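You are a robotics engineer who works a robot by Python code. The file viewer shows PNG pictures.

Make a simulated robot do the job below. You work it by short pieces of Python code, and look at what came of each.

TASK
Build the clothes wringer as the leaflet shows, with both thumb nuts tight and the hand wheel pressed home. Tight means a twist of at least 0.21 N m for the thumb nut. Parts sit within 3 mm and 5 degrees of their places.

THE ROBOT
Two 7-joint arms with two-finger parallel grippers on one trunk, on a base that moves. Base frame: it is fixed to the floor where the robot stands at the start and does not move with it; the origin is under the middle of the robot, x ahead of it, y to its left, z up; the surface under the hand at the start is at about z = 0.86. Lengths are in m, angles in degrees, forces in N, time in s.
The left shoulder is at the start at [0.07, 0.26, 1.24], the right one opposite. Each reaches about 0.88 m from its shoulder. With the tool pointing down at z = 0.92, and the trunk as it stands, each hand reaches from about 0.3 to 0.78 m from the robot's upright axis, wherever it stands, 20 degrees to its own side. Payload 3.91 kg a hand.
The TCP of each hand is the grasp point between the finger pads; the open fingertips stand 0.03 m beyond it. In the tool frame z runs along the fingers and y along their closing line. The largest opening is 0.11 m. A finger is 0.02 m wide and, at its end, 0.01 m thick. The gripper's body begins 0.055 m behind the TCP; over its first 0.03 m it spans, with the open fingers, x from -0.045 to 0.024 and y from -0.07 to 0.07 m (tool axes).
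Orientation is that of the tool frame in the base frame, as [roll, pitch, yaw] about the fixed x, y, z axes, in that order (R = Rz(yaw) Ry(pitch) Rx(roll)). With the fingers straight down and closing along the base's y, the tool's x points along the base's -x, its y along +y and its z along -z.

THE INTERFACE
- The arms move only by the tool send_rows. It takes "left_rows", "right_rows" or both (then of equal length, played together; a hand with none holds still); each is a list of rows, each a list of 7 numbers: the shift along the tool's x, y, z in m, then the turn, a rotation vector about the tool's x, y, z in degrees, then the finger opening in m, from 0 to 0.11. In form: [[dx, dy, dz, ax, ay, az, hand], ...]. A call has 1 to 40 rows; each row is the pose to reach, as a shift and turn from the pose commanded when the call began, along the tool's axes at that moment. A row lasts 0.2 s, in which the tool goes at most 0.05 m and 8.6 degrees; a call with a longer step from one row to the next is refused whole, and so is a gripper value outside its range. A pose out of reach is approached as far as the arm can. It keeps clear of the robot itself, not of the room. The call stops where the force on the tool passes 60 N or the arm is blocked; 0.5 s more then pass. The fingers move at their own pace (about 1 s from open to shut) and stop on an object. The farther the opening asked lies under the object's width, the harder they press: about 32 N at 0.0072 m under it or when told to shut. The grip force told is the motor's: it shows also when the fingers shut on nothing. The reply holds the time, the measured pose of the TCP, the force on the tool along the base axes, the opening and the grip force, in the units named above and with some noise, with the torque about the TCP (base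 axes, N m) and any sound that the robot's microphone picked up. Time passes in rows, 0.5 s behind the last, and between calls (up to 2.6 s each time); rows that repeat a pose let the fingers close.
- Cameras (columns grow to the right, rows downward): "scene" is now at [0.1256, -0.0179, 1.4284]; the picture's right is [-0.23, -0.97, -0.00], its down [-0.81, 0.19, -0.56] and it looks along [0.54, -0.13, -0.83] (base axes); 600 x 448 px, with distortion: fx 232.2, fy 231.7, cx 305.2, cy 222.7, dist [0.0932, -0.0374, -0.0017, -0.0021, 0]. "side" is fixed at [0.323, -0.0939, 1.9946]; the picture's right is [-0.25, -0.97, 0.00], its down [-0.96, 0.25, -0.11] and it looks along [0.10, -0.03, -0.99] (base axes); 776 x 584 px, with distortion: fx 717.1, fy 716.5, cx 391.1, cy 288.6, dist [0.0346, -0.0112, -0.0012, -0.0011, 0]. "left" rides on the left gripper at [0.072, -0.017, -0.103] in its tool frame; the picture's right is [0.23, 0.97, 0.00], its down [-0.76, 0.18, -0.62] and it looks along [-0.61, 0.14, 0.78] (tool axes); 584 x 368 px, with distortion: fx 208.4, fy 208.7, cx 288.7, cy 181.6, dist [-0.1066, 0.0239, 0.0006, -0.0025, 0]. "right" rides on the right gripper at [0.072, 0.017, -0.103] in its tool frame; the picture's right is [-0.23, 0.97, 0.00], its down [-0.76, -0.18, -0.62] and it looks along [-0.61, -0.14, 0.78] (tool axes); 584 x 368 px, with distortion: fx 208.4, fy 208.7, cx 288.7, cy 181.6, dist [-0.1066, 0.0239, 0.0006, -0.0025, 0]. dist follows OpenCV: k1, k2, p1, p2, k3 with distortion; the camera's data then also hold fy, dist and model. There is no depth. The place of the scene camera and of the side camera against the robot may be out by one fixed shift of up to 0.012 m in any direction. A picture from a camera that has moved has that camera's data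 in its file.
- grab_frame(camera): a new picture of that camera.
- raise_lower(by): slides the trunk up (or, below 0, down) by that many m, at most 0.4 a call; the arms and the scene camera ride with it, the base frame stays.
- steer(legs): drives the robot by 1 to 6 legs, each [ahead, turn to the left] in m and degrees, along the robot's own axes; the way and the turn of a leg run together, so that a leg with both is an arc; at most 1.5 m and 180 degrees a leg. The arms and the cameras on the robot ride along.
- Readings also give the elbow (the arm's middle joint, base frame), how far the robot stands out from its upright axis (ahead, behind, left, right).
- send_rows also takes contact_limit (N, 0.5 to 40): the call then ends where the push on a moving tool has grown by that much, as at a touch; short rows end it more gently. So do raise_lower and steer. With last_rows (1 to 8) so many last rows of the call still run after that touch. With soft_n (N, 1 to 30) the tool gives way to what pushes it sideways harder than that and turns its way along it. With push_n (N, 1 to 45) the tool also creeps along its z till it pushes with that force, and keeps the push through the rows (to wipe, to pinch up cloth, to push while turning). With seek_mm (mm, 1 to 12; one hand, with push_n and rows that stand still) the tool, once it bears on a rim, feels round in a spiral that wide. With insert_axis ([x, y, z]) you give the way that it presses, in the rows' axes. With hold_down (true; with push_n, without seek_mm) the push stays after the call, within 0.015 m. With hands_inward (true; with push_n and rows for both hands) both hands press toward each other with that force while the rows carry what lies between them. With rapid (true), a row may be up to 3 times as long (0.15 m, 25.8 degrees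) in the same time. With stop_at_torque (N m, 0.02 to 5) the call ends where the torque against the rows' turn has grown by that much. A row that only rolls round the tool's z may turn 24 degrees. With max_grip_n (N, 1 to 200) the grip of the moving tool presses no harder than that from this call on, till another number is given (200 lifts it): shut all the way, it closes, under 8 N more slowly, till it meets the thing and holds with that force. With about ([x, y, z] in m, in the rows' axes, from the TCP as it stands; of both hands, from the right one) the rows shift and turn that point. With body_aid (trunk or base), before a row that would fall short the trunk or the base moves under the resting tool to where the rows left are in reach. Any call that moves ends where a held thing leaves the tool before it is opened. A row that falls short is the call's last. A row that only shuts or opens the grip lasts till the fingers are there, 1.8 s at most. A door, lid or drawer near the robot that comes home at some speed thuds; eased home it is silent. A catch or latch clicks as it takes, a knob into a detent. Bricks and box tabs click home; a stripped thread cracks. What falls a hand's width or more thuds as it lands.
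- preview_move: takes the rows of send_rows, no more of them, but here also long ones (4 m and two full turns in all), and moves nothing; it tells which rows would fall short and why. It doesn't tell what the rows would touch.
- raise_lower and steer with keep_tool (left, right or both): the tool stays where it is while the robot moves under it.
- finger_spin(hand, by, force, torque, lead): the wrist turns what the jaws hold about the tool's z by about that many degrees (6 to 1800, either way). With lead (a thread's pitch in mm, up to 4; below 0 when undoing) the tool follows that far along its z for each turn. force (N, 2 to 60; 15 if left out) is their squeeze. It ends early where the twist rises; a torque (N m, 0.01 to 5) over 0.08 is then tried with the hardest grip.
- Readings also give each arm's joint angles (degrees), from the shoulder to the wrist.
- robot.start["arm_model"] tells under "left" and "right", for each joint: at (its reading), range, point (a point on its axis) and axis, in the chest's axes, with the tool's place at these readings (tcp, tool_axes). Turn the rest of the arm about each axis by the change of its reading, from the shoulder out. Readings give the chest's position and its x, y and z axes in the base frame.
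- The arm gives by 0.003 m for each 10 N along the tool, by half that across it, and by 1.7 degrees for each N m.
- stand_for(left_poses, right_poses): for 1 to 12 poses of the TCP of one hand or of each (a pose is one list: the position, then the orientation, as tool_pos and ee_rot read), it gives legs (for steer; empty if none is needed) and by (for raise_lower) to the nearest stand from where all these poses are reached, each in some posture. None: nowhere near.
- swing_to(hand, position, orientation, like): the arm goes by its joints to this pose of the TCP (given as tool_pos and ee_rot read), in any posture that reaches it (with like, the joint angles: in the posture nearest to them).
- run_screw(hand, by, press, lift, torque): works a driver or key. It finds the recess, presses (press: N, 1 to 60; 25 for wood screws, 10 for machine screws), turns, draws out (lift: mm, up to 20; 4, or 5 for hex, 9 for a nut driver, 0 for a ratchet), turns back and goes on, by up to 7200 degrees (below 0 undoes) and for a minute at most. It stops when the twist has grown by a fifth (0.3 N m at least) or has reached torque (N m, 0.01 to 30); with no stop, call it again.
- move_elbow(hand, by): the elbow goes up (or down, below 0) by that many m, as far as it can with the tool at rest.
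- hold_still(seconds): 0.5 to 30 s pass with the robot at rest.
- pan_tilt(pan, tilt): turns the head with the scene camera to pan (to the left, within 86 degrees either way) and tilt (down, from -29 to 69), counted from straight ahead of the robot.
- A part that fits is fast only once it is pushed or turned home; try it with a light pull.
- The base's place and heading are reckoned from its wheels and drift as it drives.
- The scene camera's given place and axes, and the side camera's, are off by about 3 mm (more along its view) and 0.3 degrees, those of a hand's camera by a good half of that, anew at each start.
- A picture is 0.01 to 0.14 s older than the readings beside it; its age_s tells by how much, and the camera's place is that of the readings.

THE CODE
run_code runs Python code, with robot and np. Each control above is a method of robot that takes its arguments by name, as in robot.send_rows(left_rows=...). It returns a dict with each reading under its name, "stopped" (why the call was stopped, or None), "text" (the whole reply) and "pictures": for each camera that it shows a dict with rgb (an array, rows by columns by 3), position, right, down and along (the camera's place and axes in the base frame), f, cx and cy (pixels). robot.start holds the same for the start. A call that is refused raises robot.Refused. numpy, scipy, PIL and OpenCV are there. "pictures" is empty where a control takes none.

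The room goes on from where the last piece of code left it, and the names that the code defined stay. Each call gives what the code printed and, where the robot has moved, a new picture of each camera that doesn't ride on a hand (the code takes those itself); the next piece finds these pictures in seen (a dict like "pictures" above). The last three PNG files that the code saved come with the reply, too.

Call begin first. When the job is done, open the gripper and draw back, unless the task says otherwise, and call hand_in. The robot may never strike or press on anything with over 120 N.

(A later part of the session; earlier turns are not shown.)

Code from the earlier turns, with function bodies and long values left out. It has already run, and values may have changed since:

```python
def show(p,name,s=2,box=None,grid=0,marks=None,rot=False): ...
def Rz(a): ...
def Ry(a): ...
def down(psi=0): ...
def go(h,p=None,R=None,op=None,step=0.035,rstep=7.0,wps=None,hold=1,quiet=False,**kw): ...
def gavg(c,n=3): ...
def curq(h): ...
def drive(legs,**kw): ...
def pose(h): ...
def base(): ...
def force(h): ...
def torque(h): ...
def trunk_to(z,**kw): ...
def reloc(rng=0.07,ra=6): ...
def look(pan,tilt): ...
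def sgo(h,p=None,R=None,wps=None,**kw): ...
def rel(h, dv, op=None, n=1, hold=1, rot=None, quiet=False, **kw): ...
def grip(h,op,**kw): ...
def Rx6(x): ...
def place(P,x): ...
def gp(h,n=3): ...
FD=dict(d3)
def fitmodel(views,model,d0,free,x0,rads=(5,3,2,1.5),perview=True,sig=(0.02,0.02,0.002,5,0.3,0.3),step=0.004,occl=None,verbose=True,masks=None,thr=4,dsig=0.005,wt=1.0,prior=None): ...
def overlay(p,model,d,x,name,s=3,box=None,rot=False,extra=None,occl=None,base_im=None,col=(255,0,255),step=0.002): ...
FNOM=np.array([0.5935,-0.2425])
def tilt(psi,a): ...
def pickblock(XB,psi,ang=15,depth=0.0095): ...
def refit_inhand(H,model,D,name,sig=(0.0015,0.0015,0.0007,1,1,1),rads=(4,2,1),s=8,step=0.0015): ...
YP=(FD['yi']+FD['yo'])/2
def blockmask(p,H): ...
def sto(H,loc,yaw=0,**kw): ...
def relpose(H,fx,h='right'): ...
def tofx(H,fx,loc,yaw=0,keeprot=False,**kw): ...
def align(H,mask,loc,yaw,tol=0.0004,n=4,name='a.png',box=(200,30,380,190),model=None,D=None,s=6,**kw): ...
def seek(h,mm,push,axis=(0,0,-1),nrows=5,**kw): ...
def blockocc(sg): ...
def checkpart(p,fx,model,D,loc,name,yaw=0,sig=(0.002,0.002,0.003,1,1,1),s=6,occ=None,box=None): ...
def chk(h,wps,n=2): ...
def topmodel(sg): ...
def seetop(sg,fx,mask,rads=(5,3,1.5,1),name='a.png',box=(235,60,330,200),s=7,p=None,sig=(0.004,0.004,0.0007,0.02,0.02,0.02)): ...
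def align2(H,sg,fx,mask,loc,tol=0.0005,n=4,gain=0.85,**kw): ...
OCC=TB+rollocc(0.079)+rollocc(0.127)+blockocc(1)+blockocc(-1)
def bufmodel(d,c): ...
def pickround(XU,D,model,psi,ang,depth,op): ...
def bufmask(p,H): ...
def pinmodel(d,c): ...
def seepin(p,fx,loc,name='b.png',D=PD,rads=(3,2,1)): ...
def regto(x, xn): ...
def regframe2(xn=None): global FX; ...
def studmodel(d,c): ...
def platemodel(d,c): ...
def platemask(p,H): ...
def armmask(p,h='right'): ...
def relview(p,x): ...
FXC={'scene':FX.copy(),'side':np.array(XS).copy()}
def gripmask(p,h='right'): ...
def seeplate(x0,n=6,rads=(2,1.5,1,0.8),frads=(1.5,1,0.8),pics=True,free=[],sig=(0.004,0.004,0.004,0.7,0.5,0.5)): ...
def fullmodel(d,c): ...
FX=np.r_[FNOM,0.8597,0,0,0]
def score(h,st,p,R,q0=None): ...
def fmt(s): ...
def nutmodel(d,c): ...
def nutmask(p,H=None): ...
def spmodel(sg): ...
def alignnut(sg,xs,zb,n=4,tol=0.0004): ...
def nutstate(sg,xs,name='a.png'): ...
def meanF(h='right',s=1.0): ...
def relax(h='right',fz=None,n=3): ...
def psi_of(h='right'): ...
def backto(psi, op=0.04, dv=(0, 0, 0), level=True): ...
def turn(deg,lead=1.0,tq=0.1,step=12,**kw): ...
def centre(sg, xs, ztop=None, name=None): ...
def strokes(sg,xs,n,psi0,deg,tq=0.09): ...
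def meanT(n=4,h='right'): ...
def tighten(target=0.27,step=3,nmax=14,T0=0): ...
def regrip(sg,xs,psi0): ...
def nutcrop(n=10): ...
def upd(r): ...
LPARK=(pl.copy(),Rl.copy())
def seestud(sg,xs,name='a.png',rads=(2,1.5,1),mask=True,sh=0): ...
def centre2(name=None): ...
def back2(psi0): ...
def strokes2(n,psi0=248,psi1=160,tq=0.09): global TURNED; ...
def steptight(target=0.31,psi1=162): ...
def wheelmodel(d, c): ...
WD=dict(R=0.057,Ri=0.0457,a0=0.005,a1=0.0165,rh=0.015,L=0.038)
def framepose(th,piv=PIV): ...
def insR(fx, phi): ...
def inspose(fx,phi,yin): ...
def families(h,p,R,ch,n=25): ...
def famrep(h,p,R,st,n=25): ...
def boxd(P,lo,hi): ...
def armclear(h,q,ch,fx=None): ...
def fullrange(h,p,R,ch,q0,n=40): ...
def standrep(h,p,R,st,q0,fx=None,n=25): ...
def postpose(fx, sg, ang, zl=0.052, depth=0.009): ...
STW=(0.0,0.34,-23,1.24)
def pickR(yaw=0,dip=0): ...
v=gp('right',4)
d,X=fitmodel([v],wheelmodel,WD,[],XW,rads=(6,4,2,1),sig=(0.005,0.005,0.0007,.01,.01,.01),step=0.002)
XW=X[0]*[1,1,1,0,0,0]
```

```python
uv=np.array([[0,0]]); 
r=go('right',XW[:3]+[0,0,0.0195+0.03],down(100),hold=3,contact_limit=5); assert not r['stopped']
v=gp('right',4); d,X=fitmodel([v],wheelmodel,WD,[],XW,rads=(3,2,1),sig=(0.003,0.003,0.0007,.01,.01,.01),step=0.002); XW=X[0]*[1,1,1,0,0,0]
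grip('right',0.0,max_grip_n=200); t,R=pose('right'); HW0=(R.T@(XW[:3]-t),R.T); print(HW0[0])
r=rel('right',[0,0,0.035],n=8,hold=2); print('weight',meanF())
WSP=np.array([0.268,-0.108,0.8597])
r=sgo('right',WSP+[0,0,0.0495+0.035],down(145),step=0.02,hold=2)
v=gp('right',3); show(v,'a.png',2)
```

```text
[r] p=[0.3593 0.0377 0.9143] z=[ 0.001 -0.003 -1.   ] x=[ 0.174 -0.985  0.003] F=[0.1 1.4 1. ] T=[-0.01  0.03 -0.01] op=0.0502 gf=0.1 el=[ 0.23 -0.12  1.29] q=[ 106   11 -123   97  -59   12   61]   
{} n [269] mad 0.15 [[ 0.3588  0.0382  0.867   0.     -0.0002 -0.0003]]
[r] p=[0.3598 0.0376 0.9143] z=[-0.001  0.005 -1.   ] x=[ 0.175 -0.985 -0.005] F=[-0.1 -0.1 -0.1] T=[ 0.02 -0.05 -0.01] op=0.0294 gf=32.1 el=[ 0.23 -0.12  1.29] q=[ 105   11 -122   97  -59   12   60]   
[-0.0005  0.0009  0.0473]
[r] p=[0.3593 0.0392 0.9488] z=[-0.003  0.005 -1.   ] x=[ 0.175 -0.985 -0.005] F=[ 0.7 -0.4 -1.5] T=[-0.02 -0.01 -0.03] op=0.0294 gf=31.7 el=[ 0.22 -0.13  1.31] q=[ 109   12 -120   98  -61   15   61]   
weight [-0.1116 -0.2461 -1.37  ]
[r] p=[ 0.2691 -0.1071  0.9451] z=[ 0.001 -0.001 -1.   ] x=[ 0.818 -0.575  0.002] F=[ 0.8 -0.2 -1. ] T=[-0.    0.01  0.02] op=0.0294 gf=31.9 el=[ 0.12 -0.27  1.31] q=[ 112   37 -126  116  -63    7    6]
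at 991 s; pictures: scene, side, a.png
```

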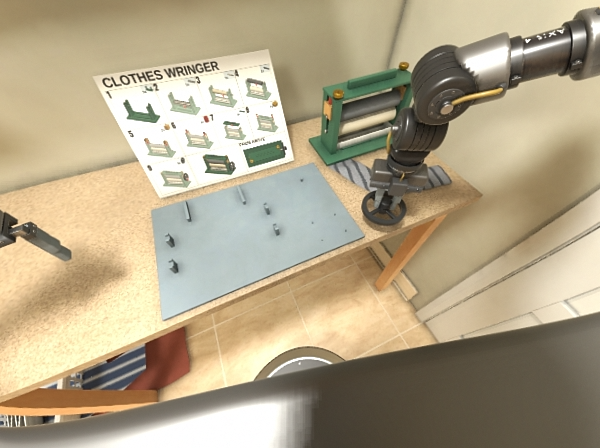

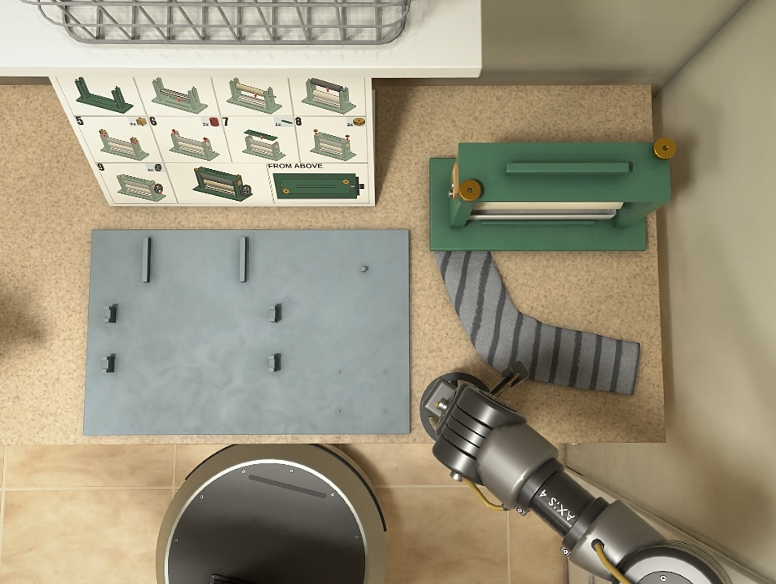

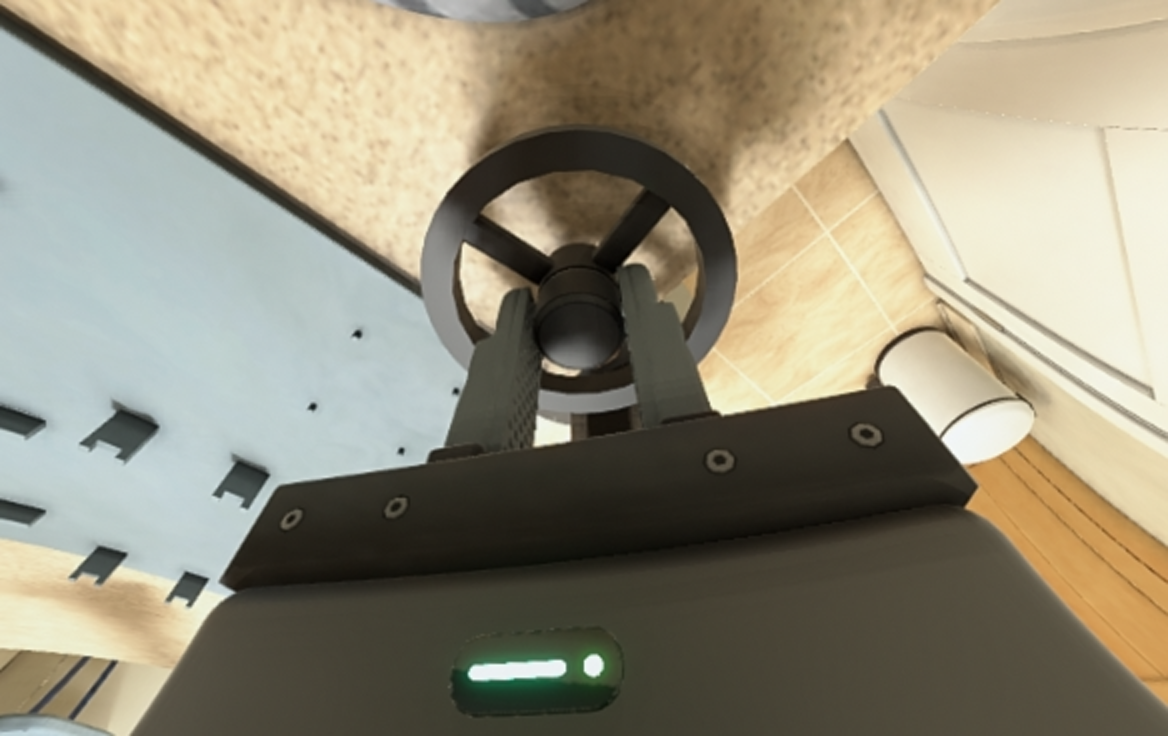

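```python
t,R=pose('right'); dz=(WSP[2]+0.0473+0.002)-t[2]
r=rel('right',[0,0,dz],n=6,hold=2,contact_limit=4)
r=rel('right',[0,0,-0.005],n=10,hold=1,contact_limit=2.5); print(meanF())
grip('right',0.05)
r=rel('right',[0,0,0.045],n=5,hold=3,contact_limit=5)
v=gp('right',4); d,X=fitmodel([v],wheelmodel,WD,[],np.r_[WSP,0,0,0],rads=(4,2,1),sig=(0.004,0.004,0.001,.01,1,1),step=0.002); XW=X[0]*[1,1,1,0,0,0]
overlay(v,wheelmodel,WD,X[0],'a.png',7,rot=True,step=0.003);
```

```text
[r] p=[ 0.2683 -0.1054  0.909 ] z=[ 0.  0. -1.] x=[ 0.817 -0.577  0.   ] F=[-0.6  1.  -0.9] T=[0.01 0.   0.02] op=0.0294 gf=31.4 el=[ 0.13 -0.26  1.29] q=[ 107   36 -126  114  -61    2    6]   
[r] p=[ 0.2688 -0.1074  0.9071] z=[ 0.  0. -1.] x=[ 0.817 -0.577  0.   ] F=[0.  0.3 0.5] T=[ 0.02 -0.01 -0.03] op=0.0294 gf=32.1 el=[ 0.13 -0.27  1.28] q=[ 107   36 -125  114  -62    2    5]  STOP:stopped in row 6 (right hand): the force on the tool changed by as much as was asked; the commanded pose now l 
[ 0.4551 -0.1605  0.49  ]
[r] p=[ 0.2688 -0.1074  0.9069] z=[ 0.001  0.001 -1.   ] x=[ 0.817 -0.577  0.   ] F=[ 1.2  0.1 -0.8] T=[ 0.   -0.01 -0.02] op=0.0504 gf=0.0 el=[ 0.13 -0.27  1.28] q=[ 107   36 -125  114  -62    2    5]   
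[r] p=[ 0.27   -0.1085  0.9532] z=[ 0.001  0.001 -1.   ] x=[ 0.817 -0.577  0.   ] F=[ 1.2  0.2 -0.2] T=[0.04 0.01 0.02] op=0.0504 gf=0.0 el=[ 0.12 -0.27  1.31] q=[ 112   37 -123  116  -66    7    6]   
{} n [284] mad 0.15 [[ 0.2695 -0.1075  0.8592  0.      0.2247 -0.0491]]
at 1000 s; pictures: scene, side, a.png
```

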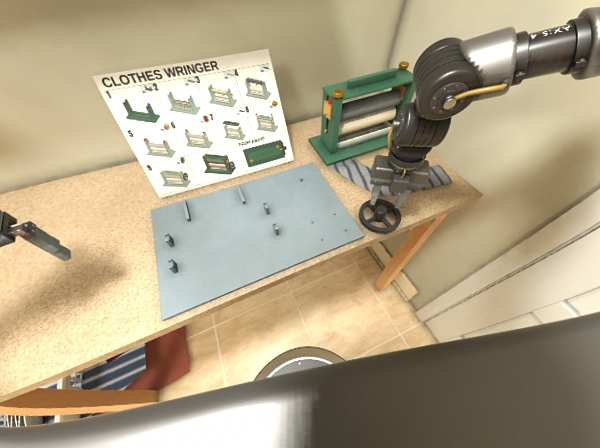

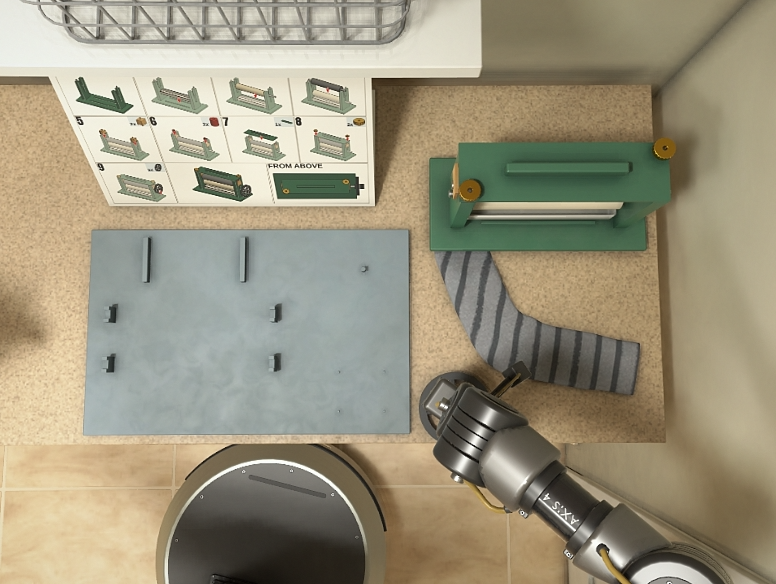

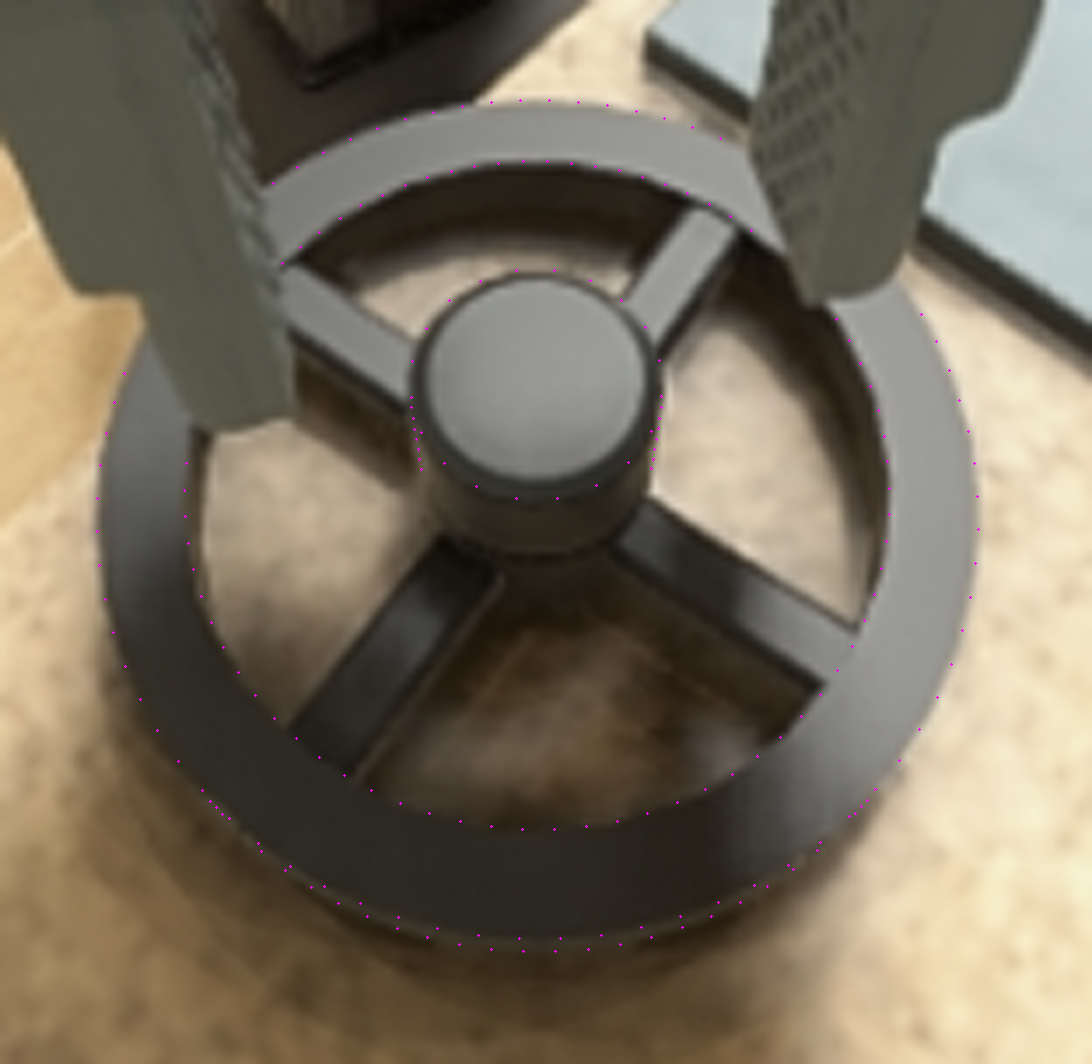

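```python
r=sgo('right',wps=[([0.27,-0.10,1.02],down(145)),([0.29,-0.02,1.06],down(150))])
drive([[-0.20,-22]]); 
b=base(); d_=np.array(STW[:2])-b[:2]; a=np.degrees(np.arctan2(d_[1],d_[0])); print(a,np.linalg.norm(d_))
drive([[0,a-b[2]],[np.linalg.norm(d_),0],[0,STW[2]-a]])
look(5,55); reloc(0.03,3); trunk_to(1.24,keep_tool='both')
```

```text
[r] p=[ 0.2887 -0.0182  1.0579] z=[-0.002 -0.003 -1.   ] x=[ 0.869 -0.496  0.   ] F=[ 0.4 -0.4  0.3] T=[ 0.02 -0.   -0.03] op=0.0504 gf=0.1 el=[ 0.14 -0.2   1.39] q=[ 123   26 -115  116  -69   22   13]   
base [ -0.2973   0.3616 -37.2065] out [0.566, 0.284, 0.669, 0.471] None
[l] p=[0.2557 0.4731 1.0387] z=[-0.001  0.004 -1.   ] x=[ 0.956 -0.292 -0.002] F=[ 0.4 -0.8  0.4] T=[-0.01 -0.   -0.03] op=0.11 gf=0.0 el=[0.23 0.7  1.34] q=[ 140   64 -134  132  -79   17   -8]   
[r] p=[-0.0328 -0.0717  1.056 ] z=[-0.004 -0.001 -1.   ] x=[ 0.607 -0.794 -0.002] F=[ 0.1 -0.3  0.3] T=[-0.01  0.02  0.02] op=0.0504 gf=0.0 el=[-0.24 -0.18  1.39] q=[ 122   26 -115  116  -69   22   13]   
-4.156610513959432 0.2980725758574522
base [ -0.0026   0.348  -21.9065] out [0.564, 0.284, 0.669, 0.471] None
[l] p=[0.4977 0.603  1.0379] z=[ 0.     0.003 -1.   ] x=[ 1.    -0.025  0.   ] F=[-0.2  0.6 -0.5] T=[-0.03 -0.03 -0.04] op=0.11 gf=0.0 el=[0.41 0.82 1.34] q=[ 140   64 -134  132  -79   16   -8]   
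[r] p=[0.364  0.0019 1.0591] z=[-0.001 -0.004 -1.   ] x=[ 0.799 -0.602  0.002] F=[1.5 0.5 0.7] T=[-0.01  0.02 -0.01] op=0.0504 gf=0.0 el=[ 0.2  -0.16  1.39] q=[ 122   26 -114  116  -69   22   13]   
mat fit [-0.3 -8.9] -0.23 n [40, 40, 40, 40] res [0.8, 0.8, 1.0, 0.9]
base now [ -0.0009   0.3491 -21.5807]
chest z 1.2397 None
at 1011 s; pictures: scene, side
```

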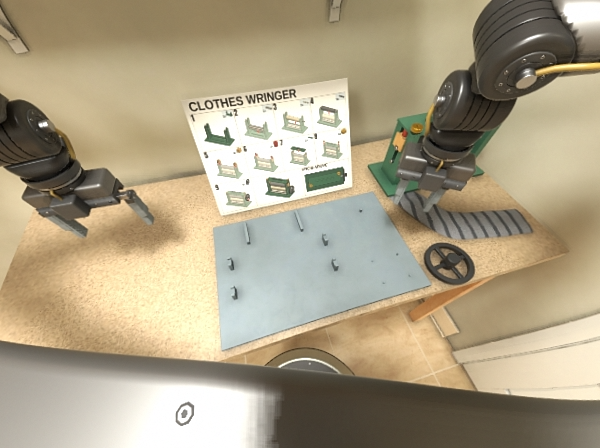

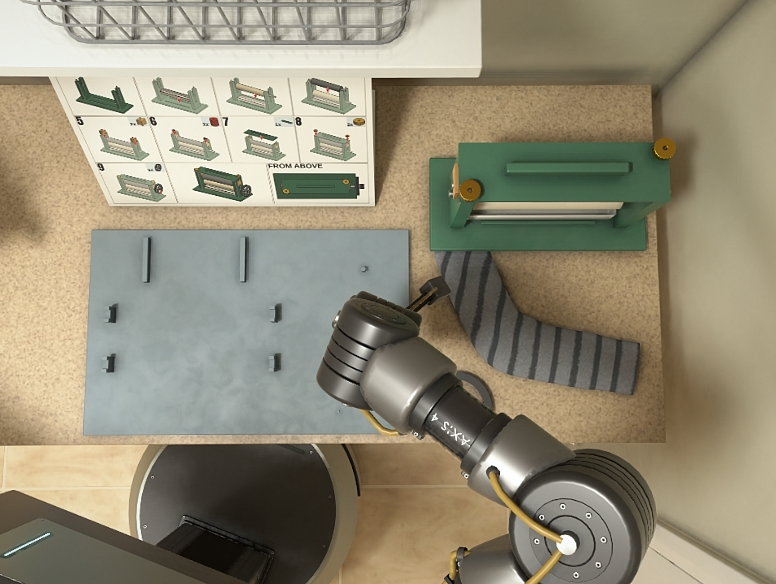

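```python
for wp in [([0.40,-0.14,1.05],tilt(175,20)),([0.42,-0.24,1.01],tilt(180,45)),([0.43,-0.29,0.97],tilt(180,62))]:
    r=sgo('right',*wp,op=0.04,hold=2); print('   ',armclear('right',curq('right'),None,FX))
FX=np.r_[FNOM,0.8597,0,0,0]
v=gp('right',4); d,X=fitmodel([v],fullmodel,FD,[],FX,rads=(10,7,4,2,1),sig=(0.01,0.01,0.002,1,0.2,0.2),occl=OCC,step=0.003)
overlay(v,fullmodel,FD,X[0],'a.png',3,box=(0,0,584,260),rot=False,occl=OCC,step=0.003);
```

```text
[r] p=[ 0.4001 -0.1394  1.0512] z=[ 0.341 -0.026 -0.94 ] x=[ 0.936 -0.08   0.342] F=[-0.5 -0.3  0.2] T=[0.   0.02 0.  ] op=0.0402 gf=0.0 el=[ 0.11 -0.25  1.36] q=[ 119   46 -123  113  -58    0  -42]   
    {'wall': 0.1680020352607287, 'table': 0.24490004288308204, 'shelf': 0.23283309211562203, 'frame': 0.15652959567514863}
[r] p=[ 0.4182 -0.2427  1.0094] z=[ 0.708 -0.003 -0.706] x=[ 0.706 -0.001  0.708] F=[-0.1  0.1  0.2] T=[-0.01  0.01  0.  ] op=0.0402 gf=0.1 el=[ 0.02 -0.3   1.27] q=[ 106   65 -122  106  -28  -12  -76]   
    {'wall': 0.12040054573889221, 'table': 0.1776213271208788, 'shelf': 0.37540923160535455, 'frame': 0.16381719459369237}
[r] p=[ 0.4297 -0.2886  0.9712] z=[ 0.884 -0.001 -0.468] x=[ 0.468 -0.001  0.884] F=[ 0.5  0.6 -0.3] T=[ 0.    0.02 -0.02] op=0.0402 gf=0.1 el=[-0.   -0.3   1.22] q=[  89   68 -122   96    4   -7  -90]   
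    {'wall': 0.11789130487054052, 'table': 0.11232071777824941, 'shelf': 0.4560698286296036, 'frame': 0.17059804505645476}
{} n [415] mad 0.13 [[ 0.5921 -0.2387  0.8617  0.2274 -0.0466  0.2017]]
at 1016 s; pictures: scene, side, a.png
```

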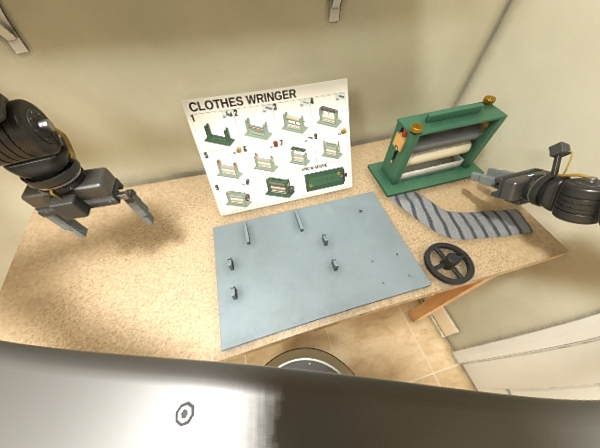

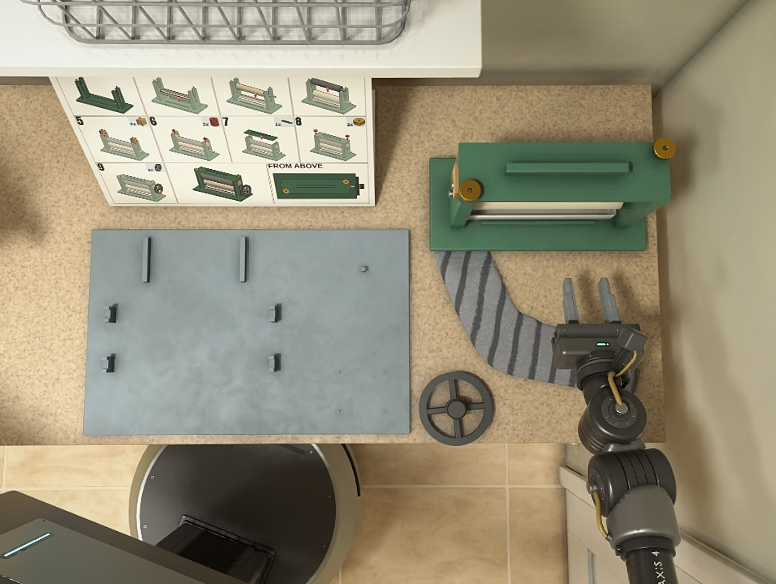

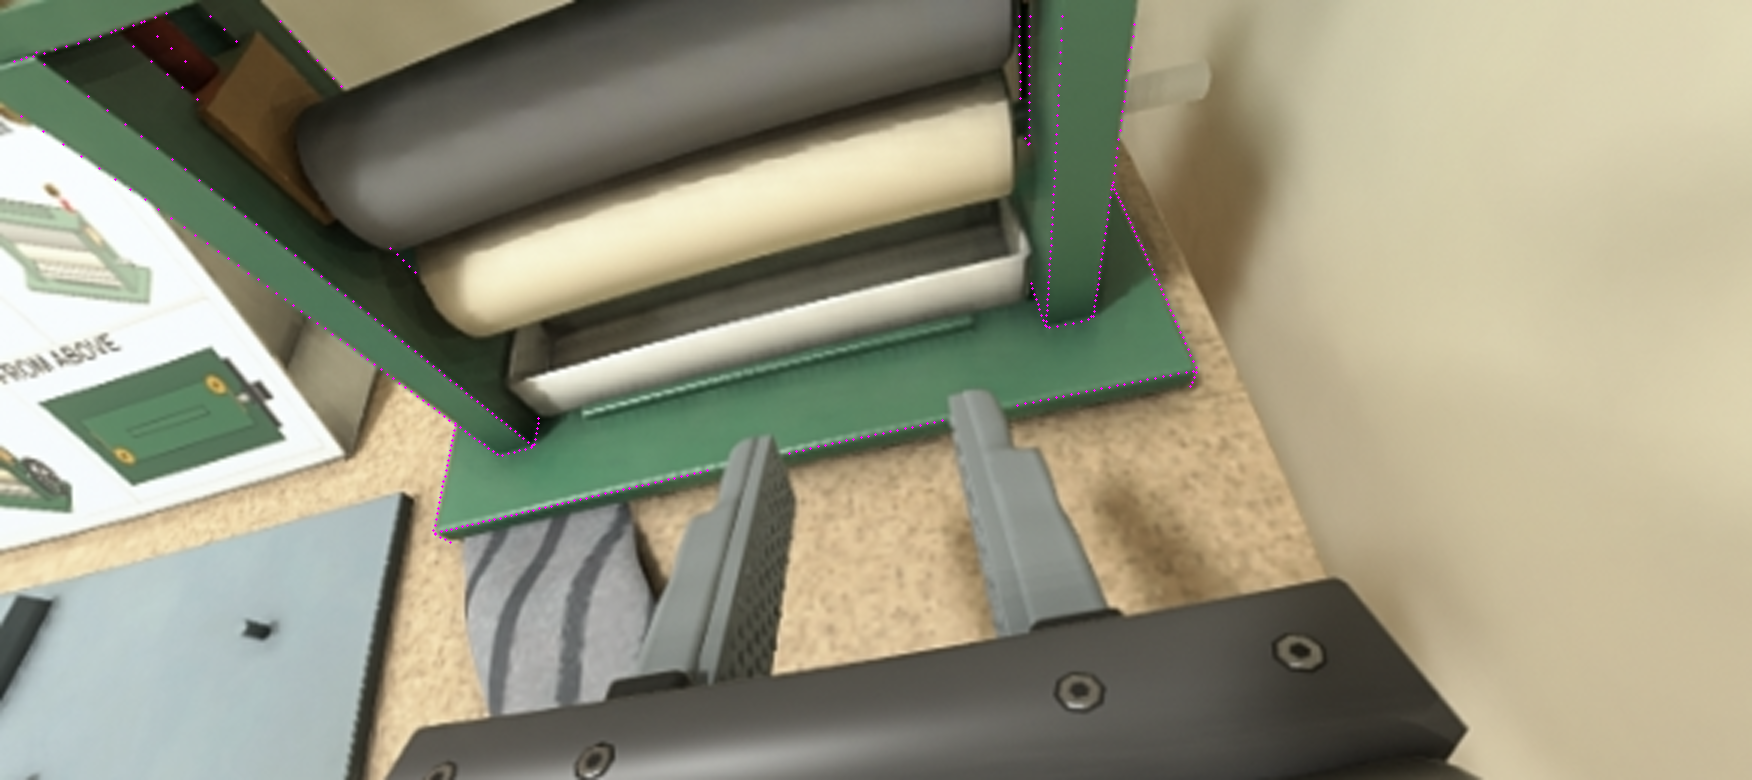

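```python
FX=X[0].copy(); FX[4:]=0; regframe2(); print(FX)
def seefull(name='a.png',rads=(3,2,1),sig=(0.003,0.003,0.0015,0.5,0.2,0.2),mask=None,x0=None,box=(0,0,584,260),rot=False):
    global FX
    v=gp('right',4); d,X=fitmodel([v],fullmodel,FD,[],FX if x0 is None else x0,rads=rads,sig=sig,occl=OCC,step=0.003,masks=None if mask is None else [mask(v)])
    if name: overlay(v,fullmodel,FD,X[0],name,3,box=box,rot=rot,occl=OCC,step=0.003)
    FX=X[0].copy(); FX[4:]=0; return v,X[0]
p,R=postpose(FX,-1,62,0.051,-0.02); r=sgo('right',p,R,op=0.036,hold=3,contact_limit=6); print(armclear('right',curq('right'),None,FX))
v,fx=seefull(None)
p,R=postpose(FX,-1,62,0.051,0.0125); r=go('right',p,R,hold=3,contact_limit=5); print(armclear('right',curq('right'),None,FX))
v,fx=seefull(); t,R=v['tcp']; print('tip local',Rx6(fx).T@(t+0.03*R[:,2]-fx[:3]))
```

```text
base [  0.0028   0.3477 -21.9082]
[ 0.5935 -0.2425  0.8617  0.      0.      0.    ]
[r] p=[ 0.5103 -0.3702  0.9247] z=[ 0.884 -0.005 -0.468] x=[ 0.468 -0.003  0.884] F=[ 0.3  0.4 -0.4] T=[ 0.03 -0.01  0.  ] op=0.0362 gf=0.0 el=[ 0.09 -0.27  1.17] q=[  78   52 -117   60    9   12  -84] {'wall': 0.033}  
{'wall': 0.06352364325461446, 'table': 0.06668565520137208, 'shelf': 0.4848581496899795, 'frame': 0.09104173885877233}
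{} n [291] mad 0.19 [[ 0.5932 -0.2414  0.8614  0.0486 -0.1105  0.0323]]
[r] p=[ 0.538  -0.3714  0.9269] z=[ 0.883  0.003 -0.469] x=[0.469 0.001 0.883] F=[-0.4  0.5 -0.5] T=[-0.01  0.02  0.  ] op=0.0362 gf=0.1 el=[ 0.12 -0.26  1.17] q=[  78   47 -116   52    8   15  -83] {'wall': 0.031}  
{'wall': 0.06055952351780052, 'table': 0.06853485151511911, 'shelf': 0.4691234572978649, 'frame': 0.06351884188781491}
{} n [257] mad 0.19 [[ 0.5925 -0.2416  0.8615 -0.1339  0.0756 -0.0692]]
tip local [-0.0277 -0.1298  0.0515]
at 1023 s; pictures: scene, side, a.png
```

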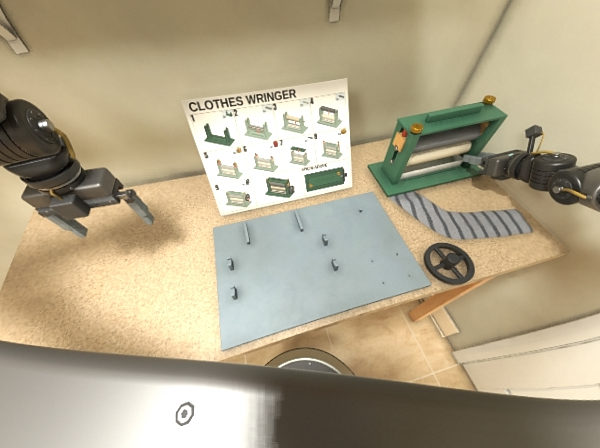

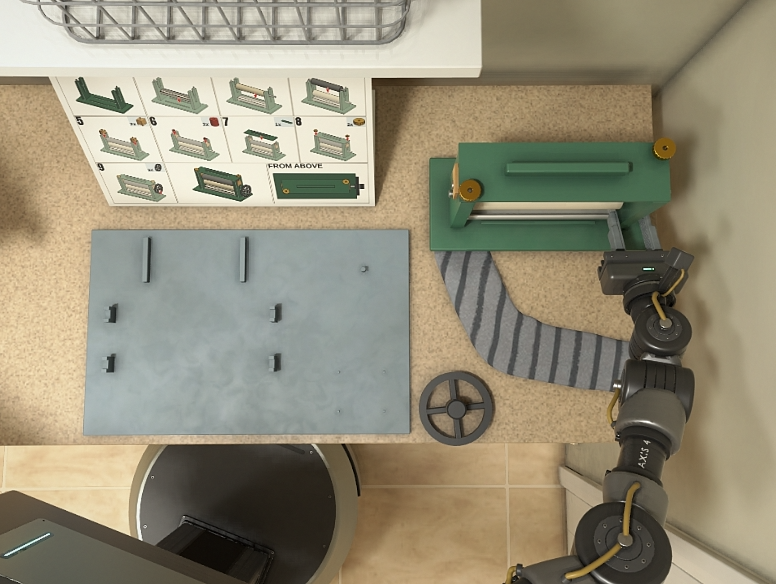

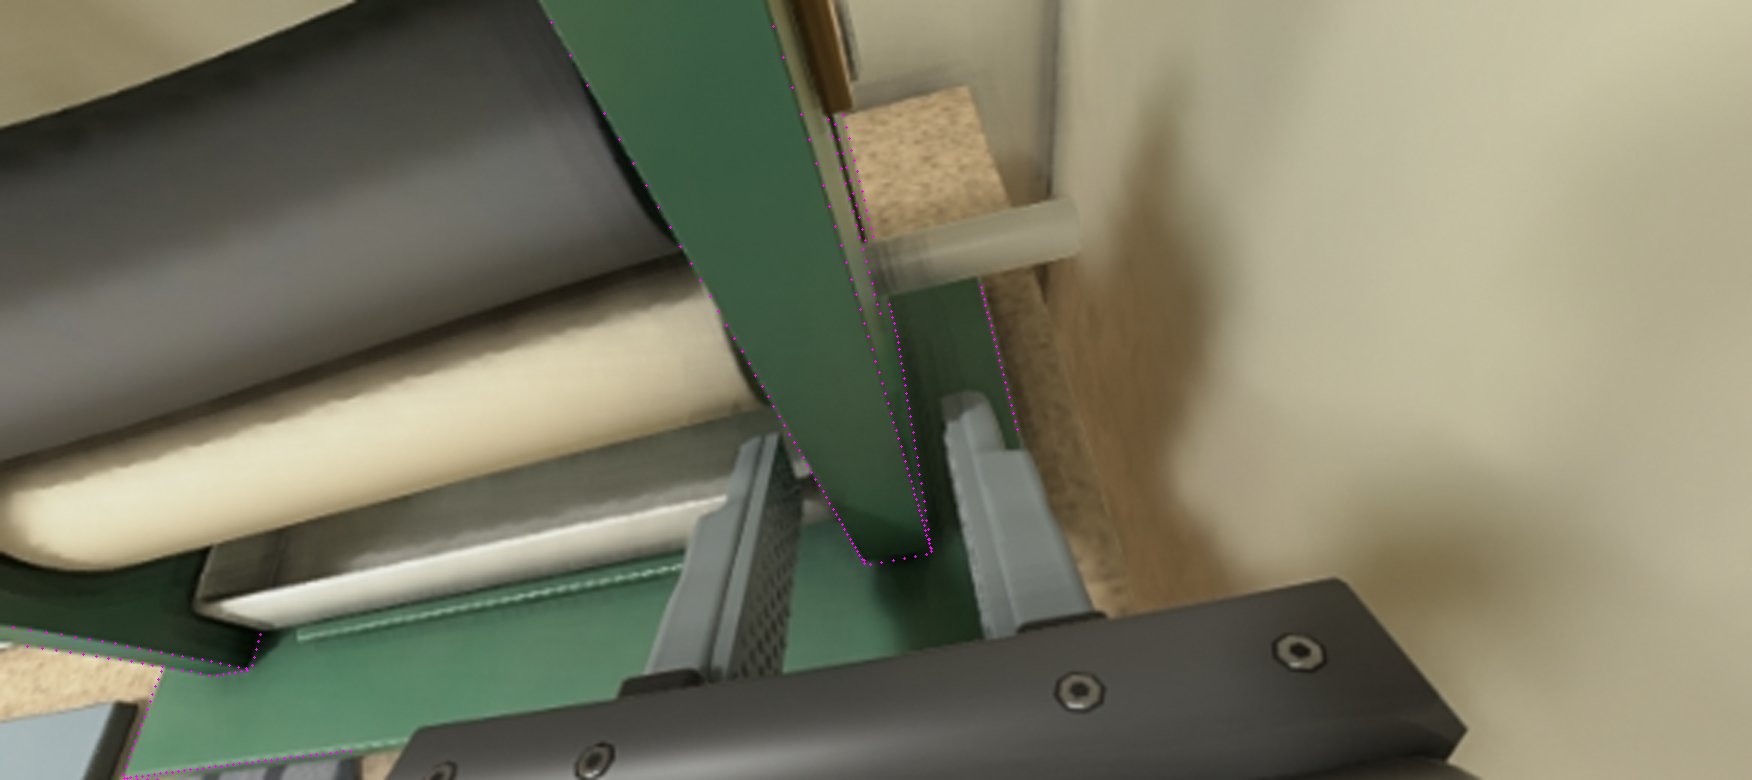

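```python
grip('right',0.0,max_grip_n=200); S_0=gavg('side',4); t00=pose('right')[0]
def sidefit(name=None,x0=None,rads=(2,1.5,1)):
    p=gavg('side',4); d,X=fitmodel([p],fullmodel,FD,[],FXC['side'] if x0 is None else x0,rads=rads,masks=[armmask(p)],occl=OCC,sig=(0.01,0.01,0.0003,3,0.05,0.05),step=0.003,verbose=False)
    if name: overlay(p,fullmodel,FD,X[0],name,4,box=(400,110,700,360),occl=OCC,step=0.004)
    return X[0]
xs0=sidefit(); print(xs0)
for i in range(7):
    r=rel('right',[-0.002,0,0],n=1,hold=2,quiet=True); F=force('right'); t=pose('right')[0]
    print(i,'F',np.round(F,1),'T',np.round(torque('right'),2),'moved',np.round((t-t00)*1000,1),'op',r['right_opening'])
    if r['stopped'] or np.linalg.norm(F)>40: break
xs=sidefit('b.png'); print(xs-xs0)
v,fx=seefull(); t,R=v['tcp']; print('tip local',Rx6(fx).T@(t+0.03*R[:,2]-fx[:3]))
```

```text
[r] p=[ 0.537  -0.3712  0.9274] z=[ 0.879  0.004 -0.477] x=[ 0.477 -0.001  0.879] F=[-0.5  2.7 -1. ] T=[-0.15  0.   -0.23] op=0.0198 gf=32.7 el=[ 0.12 -0.26  1.17] q=[  78   47 -116   53    7   15  -83] {'wall': 0.032}  
[ 0.5958 -0.2436  0.8582  0.1574  0.0801  0.4563]
0 F [3.2 0.2 0.6] T [-0.08  0.03 -0.17] moved [-0.1 -0.   0. ] op 0.0198
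1 F [ 6.9  1.7 -0.1] T [-0.15 -0.02 -0.54] moved [-0.1 -0.   0. ] op 0.0198
2 F [13.1  0.1  0.1] T [-0.04  0.08 -0.38] moved [-0.2  0.  -0.1] op 0.0198
3 F [18.5  0.4  0.3] T [ 0.1   0.06 -0.25] moved [-0.2  0.  -0.2] op 0.0198
4 F [20.6 -1.7  0.4] T [-0.    0.05 -0.35] moved [-0.2  0.  -0.2] op 0.0198
5 F [23.2 -1.2  0. ] T [-0.01  0.02 -0.35] moved [-0.3  0.  -0.3] op 0.0198
6 F [27.6 -3.2  0.3] T [ 0.03 -0.11 -0.35] moved [-0.4  0.1 -0.4] op 0.0198
[-0.001   0.0001  0.     -0.3089  0.0097  0.0013]
{} n [235] mad 0.22 [[ 0.591  -0.2425  0.8632 -0.16   -0.2207 -0.0636]]
tip local [-0.0275 -0.1289  0.0493]
at 1029 s; pictures: scene, side, b.png, a.png
```

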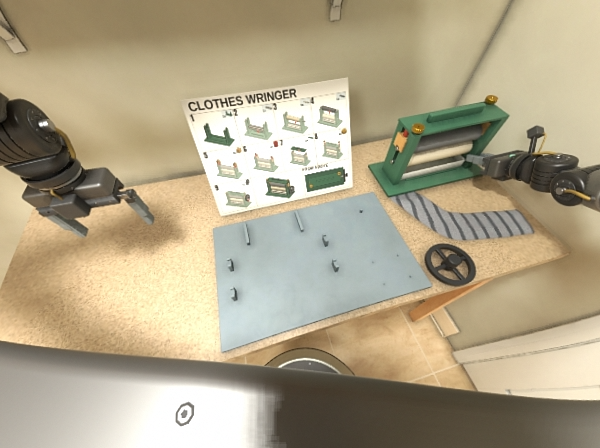

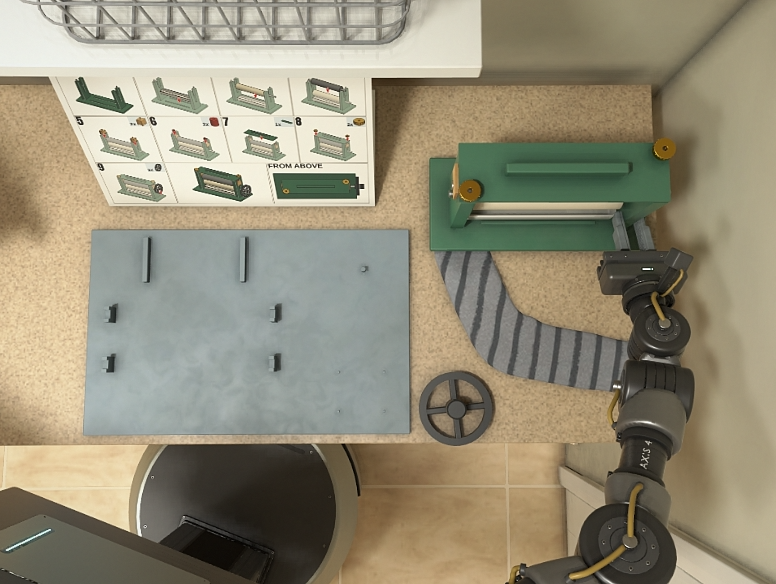

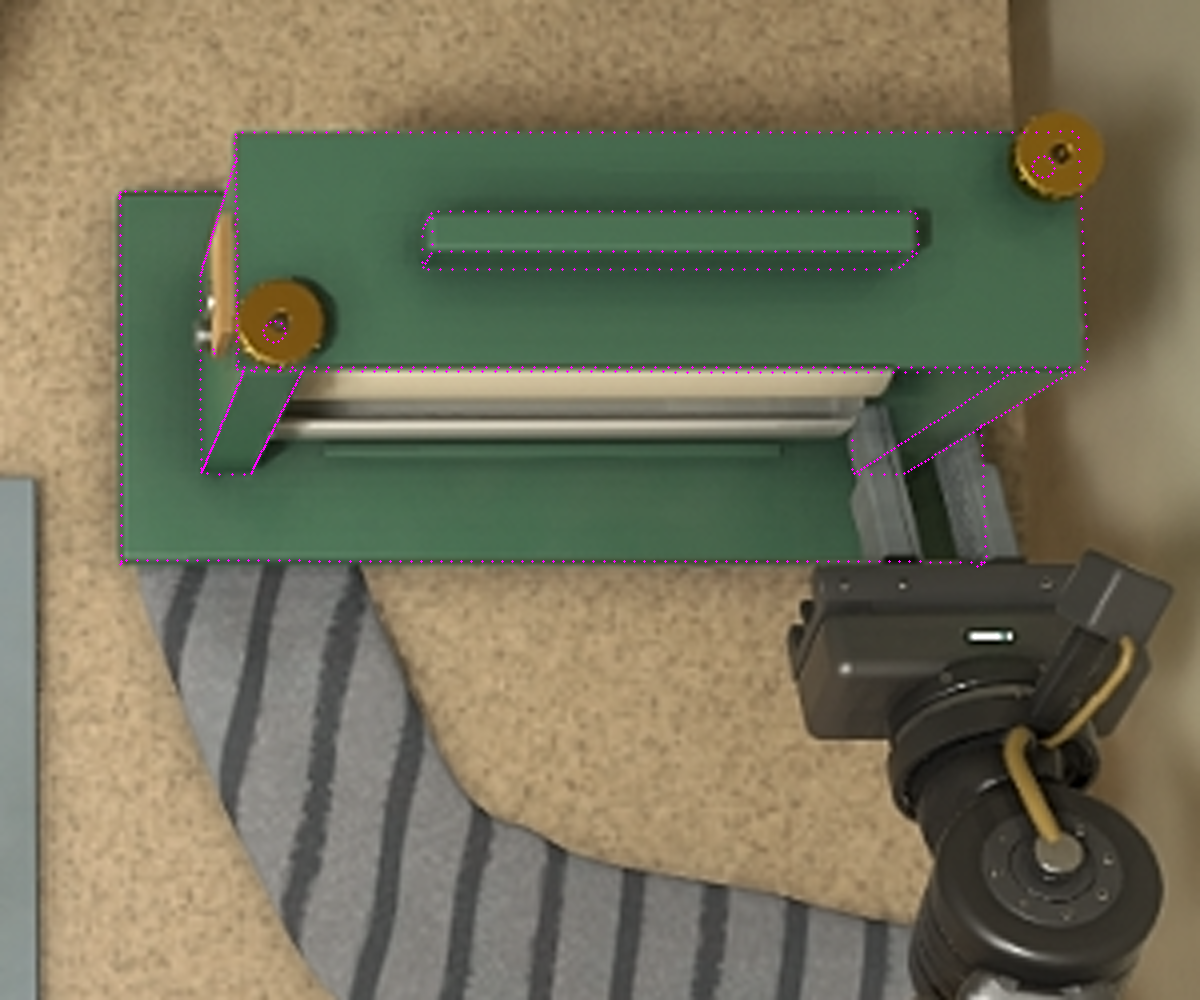

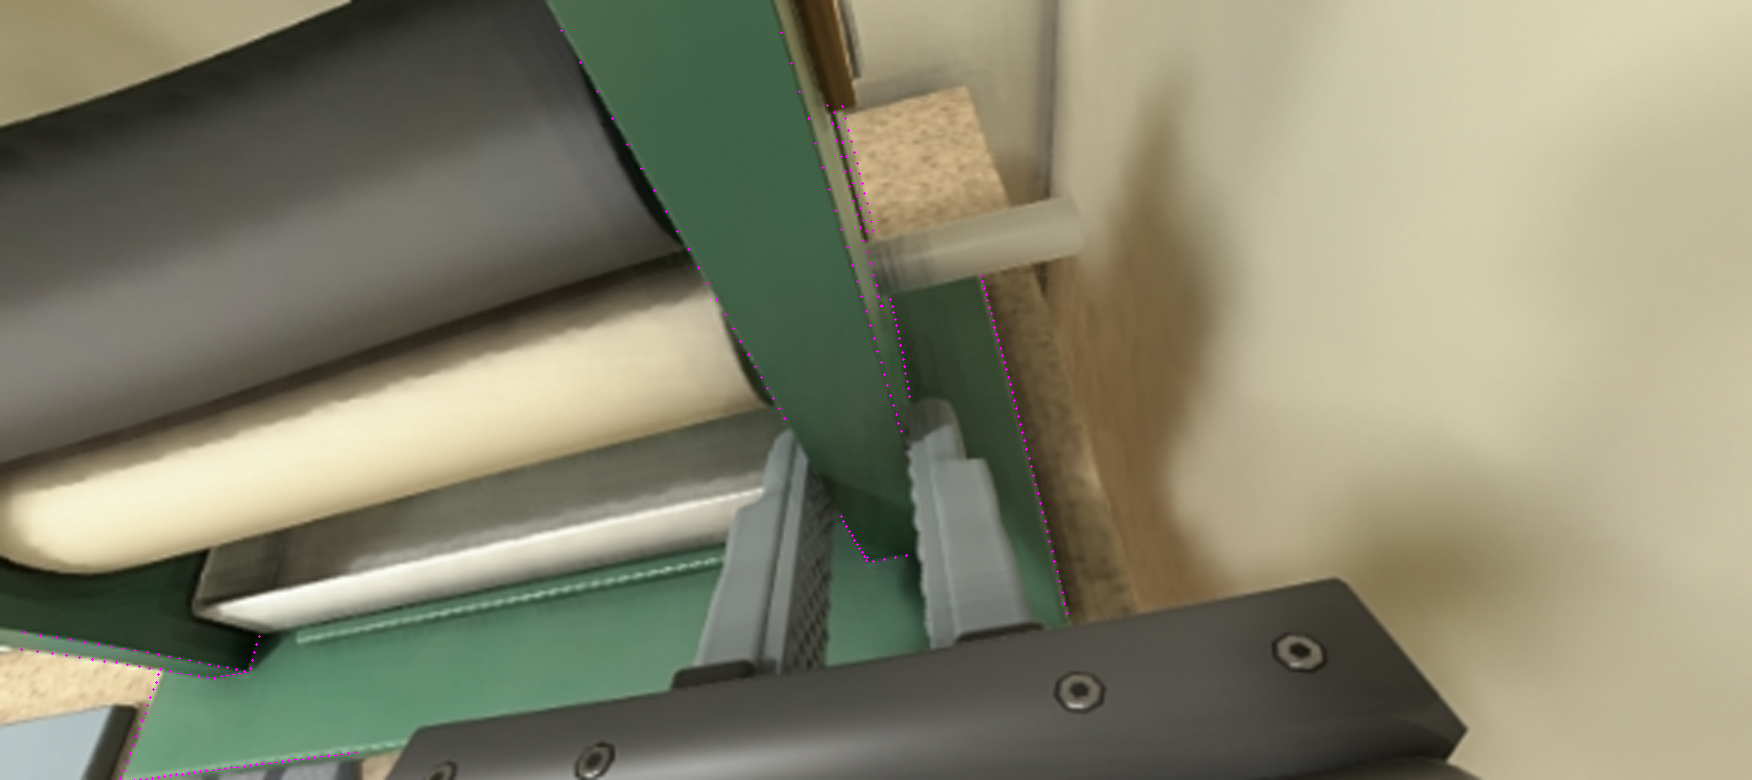

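```python
for i in range(10):
    r=rel('right',[-0.002,0,0],n=1,hold=2,quiet=True); F=force('right'); t=pose('right')[0]
    print(i,'F',np.round(F,1),'T',np.round(torque('right'),2),'moved',np.round((t-t00)*1000,1),'op',r['right_opening'])
    if r['stopped'] or np.linalg.norm(F)>48 or np.linalg.norm(t-t00)>0.005: break
xs=sidefit('b.png'); print(xs-xs0)
v,fx=seefull(); t,R=v['tcp']; print('tip local',Rx6(fx).T@(t+0.03*R[:,2]-fx[:3]))
```

```text
0 F [31.6 -2.3  0.1] T [-0.02 -0.21 -0.36] moved [-0.3 -0.5 -0.8] op 0.0198
1 F [28.2 -3.1 -0.2] T [-0.03 -0.23 -0.31] moved [-2.4  0.1 -2.1] op 0.0198
2 F [29.2 -3.8 -0.4] T [-0.01 -0.21 -0.34] moved [-4.5  0.6  0.4] op 0.0197
3 F [30.4 -4.6 -0.3] T [-0.03 -0.25 -0.3 ] moved [-5.3 -0.4 -0.7] op 0.0198
[-0.001   0.0001  0.     -0.3247  0.0086 -0.0008]
{} n [248] mad 0.2 [[ 0.5915 -0.2429  0.8629 -0.1042 -0.1977 -0.0578]]
tip local [-0.0329 -0.1289  0.0496]
at 1033 s; pictures: scene, side, b.png, a.png
```

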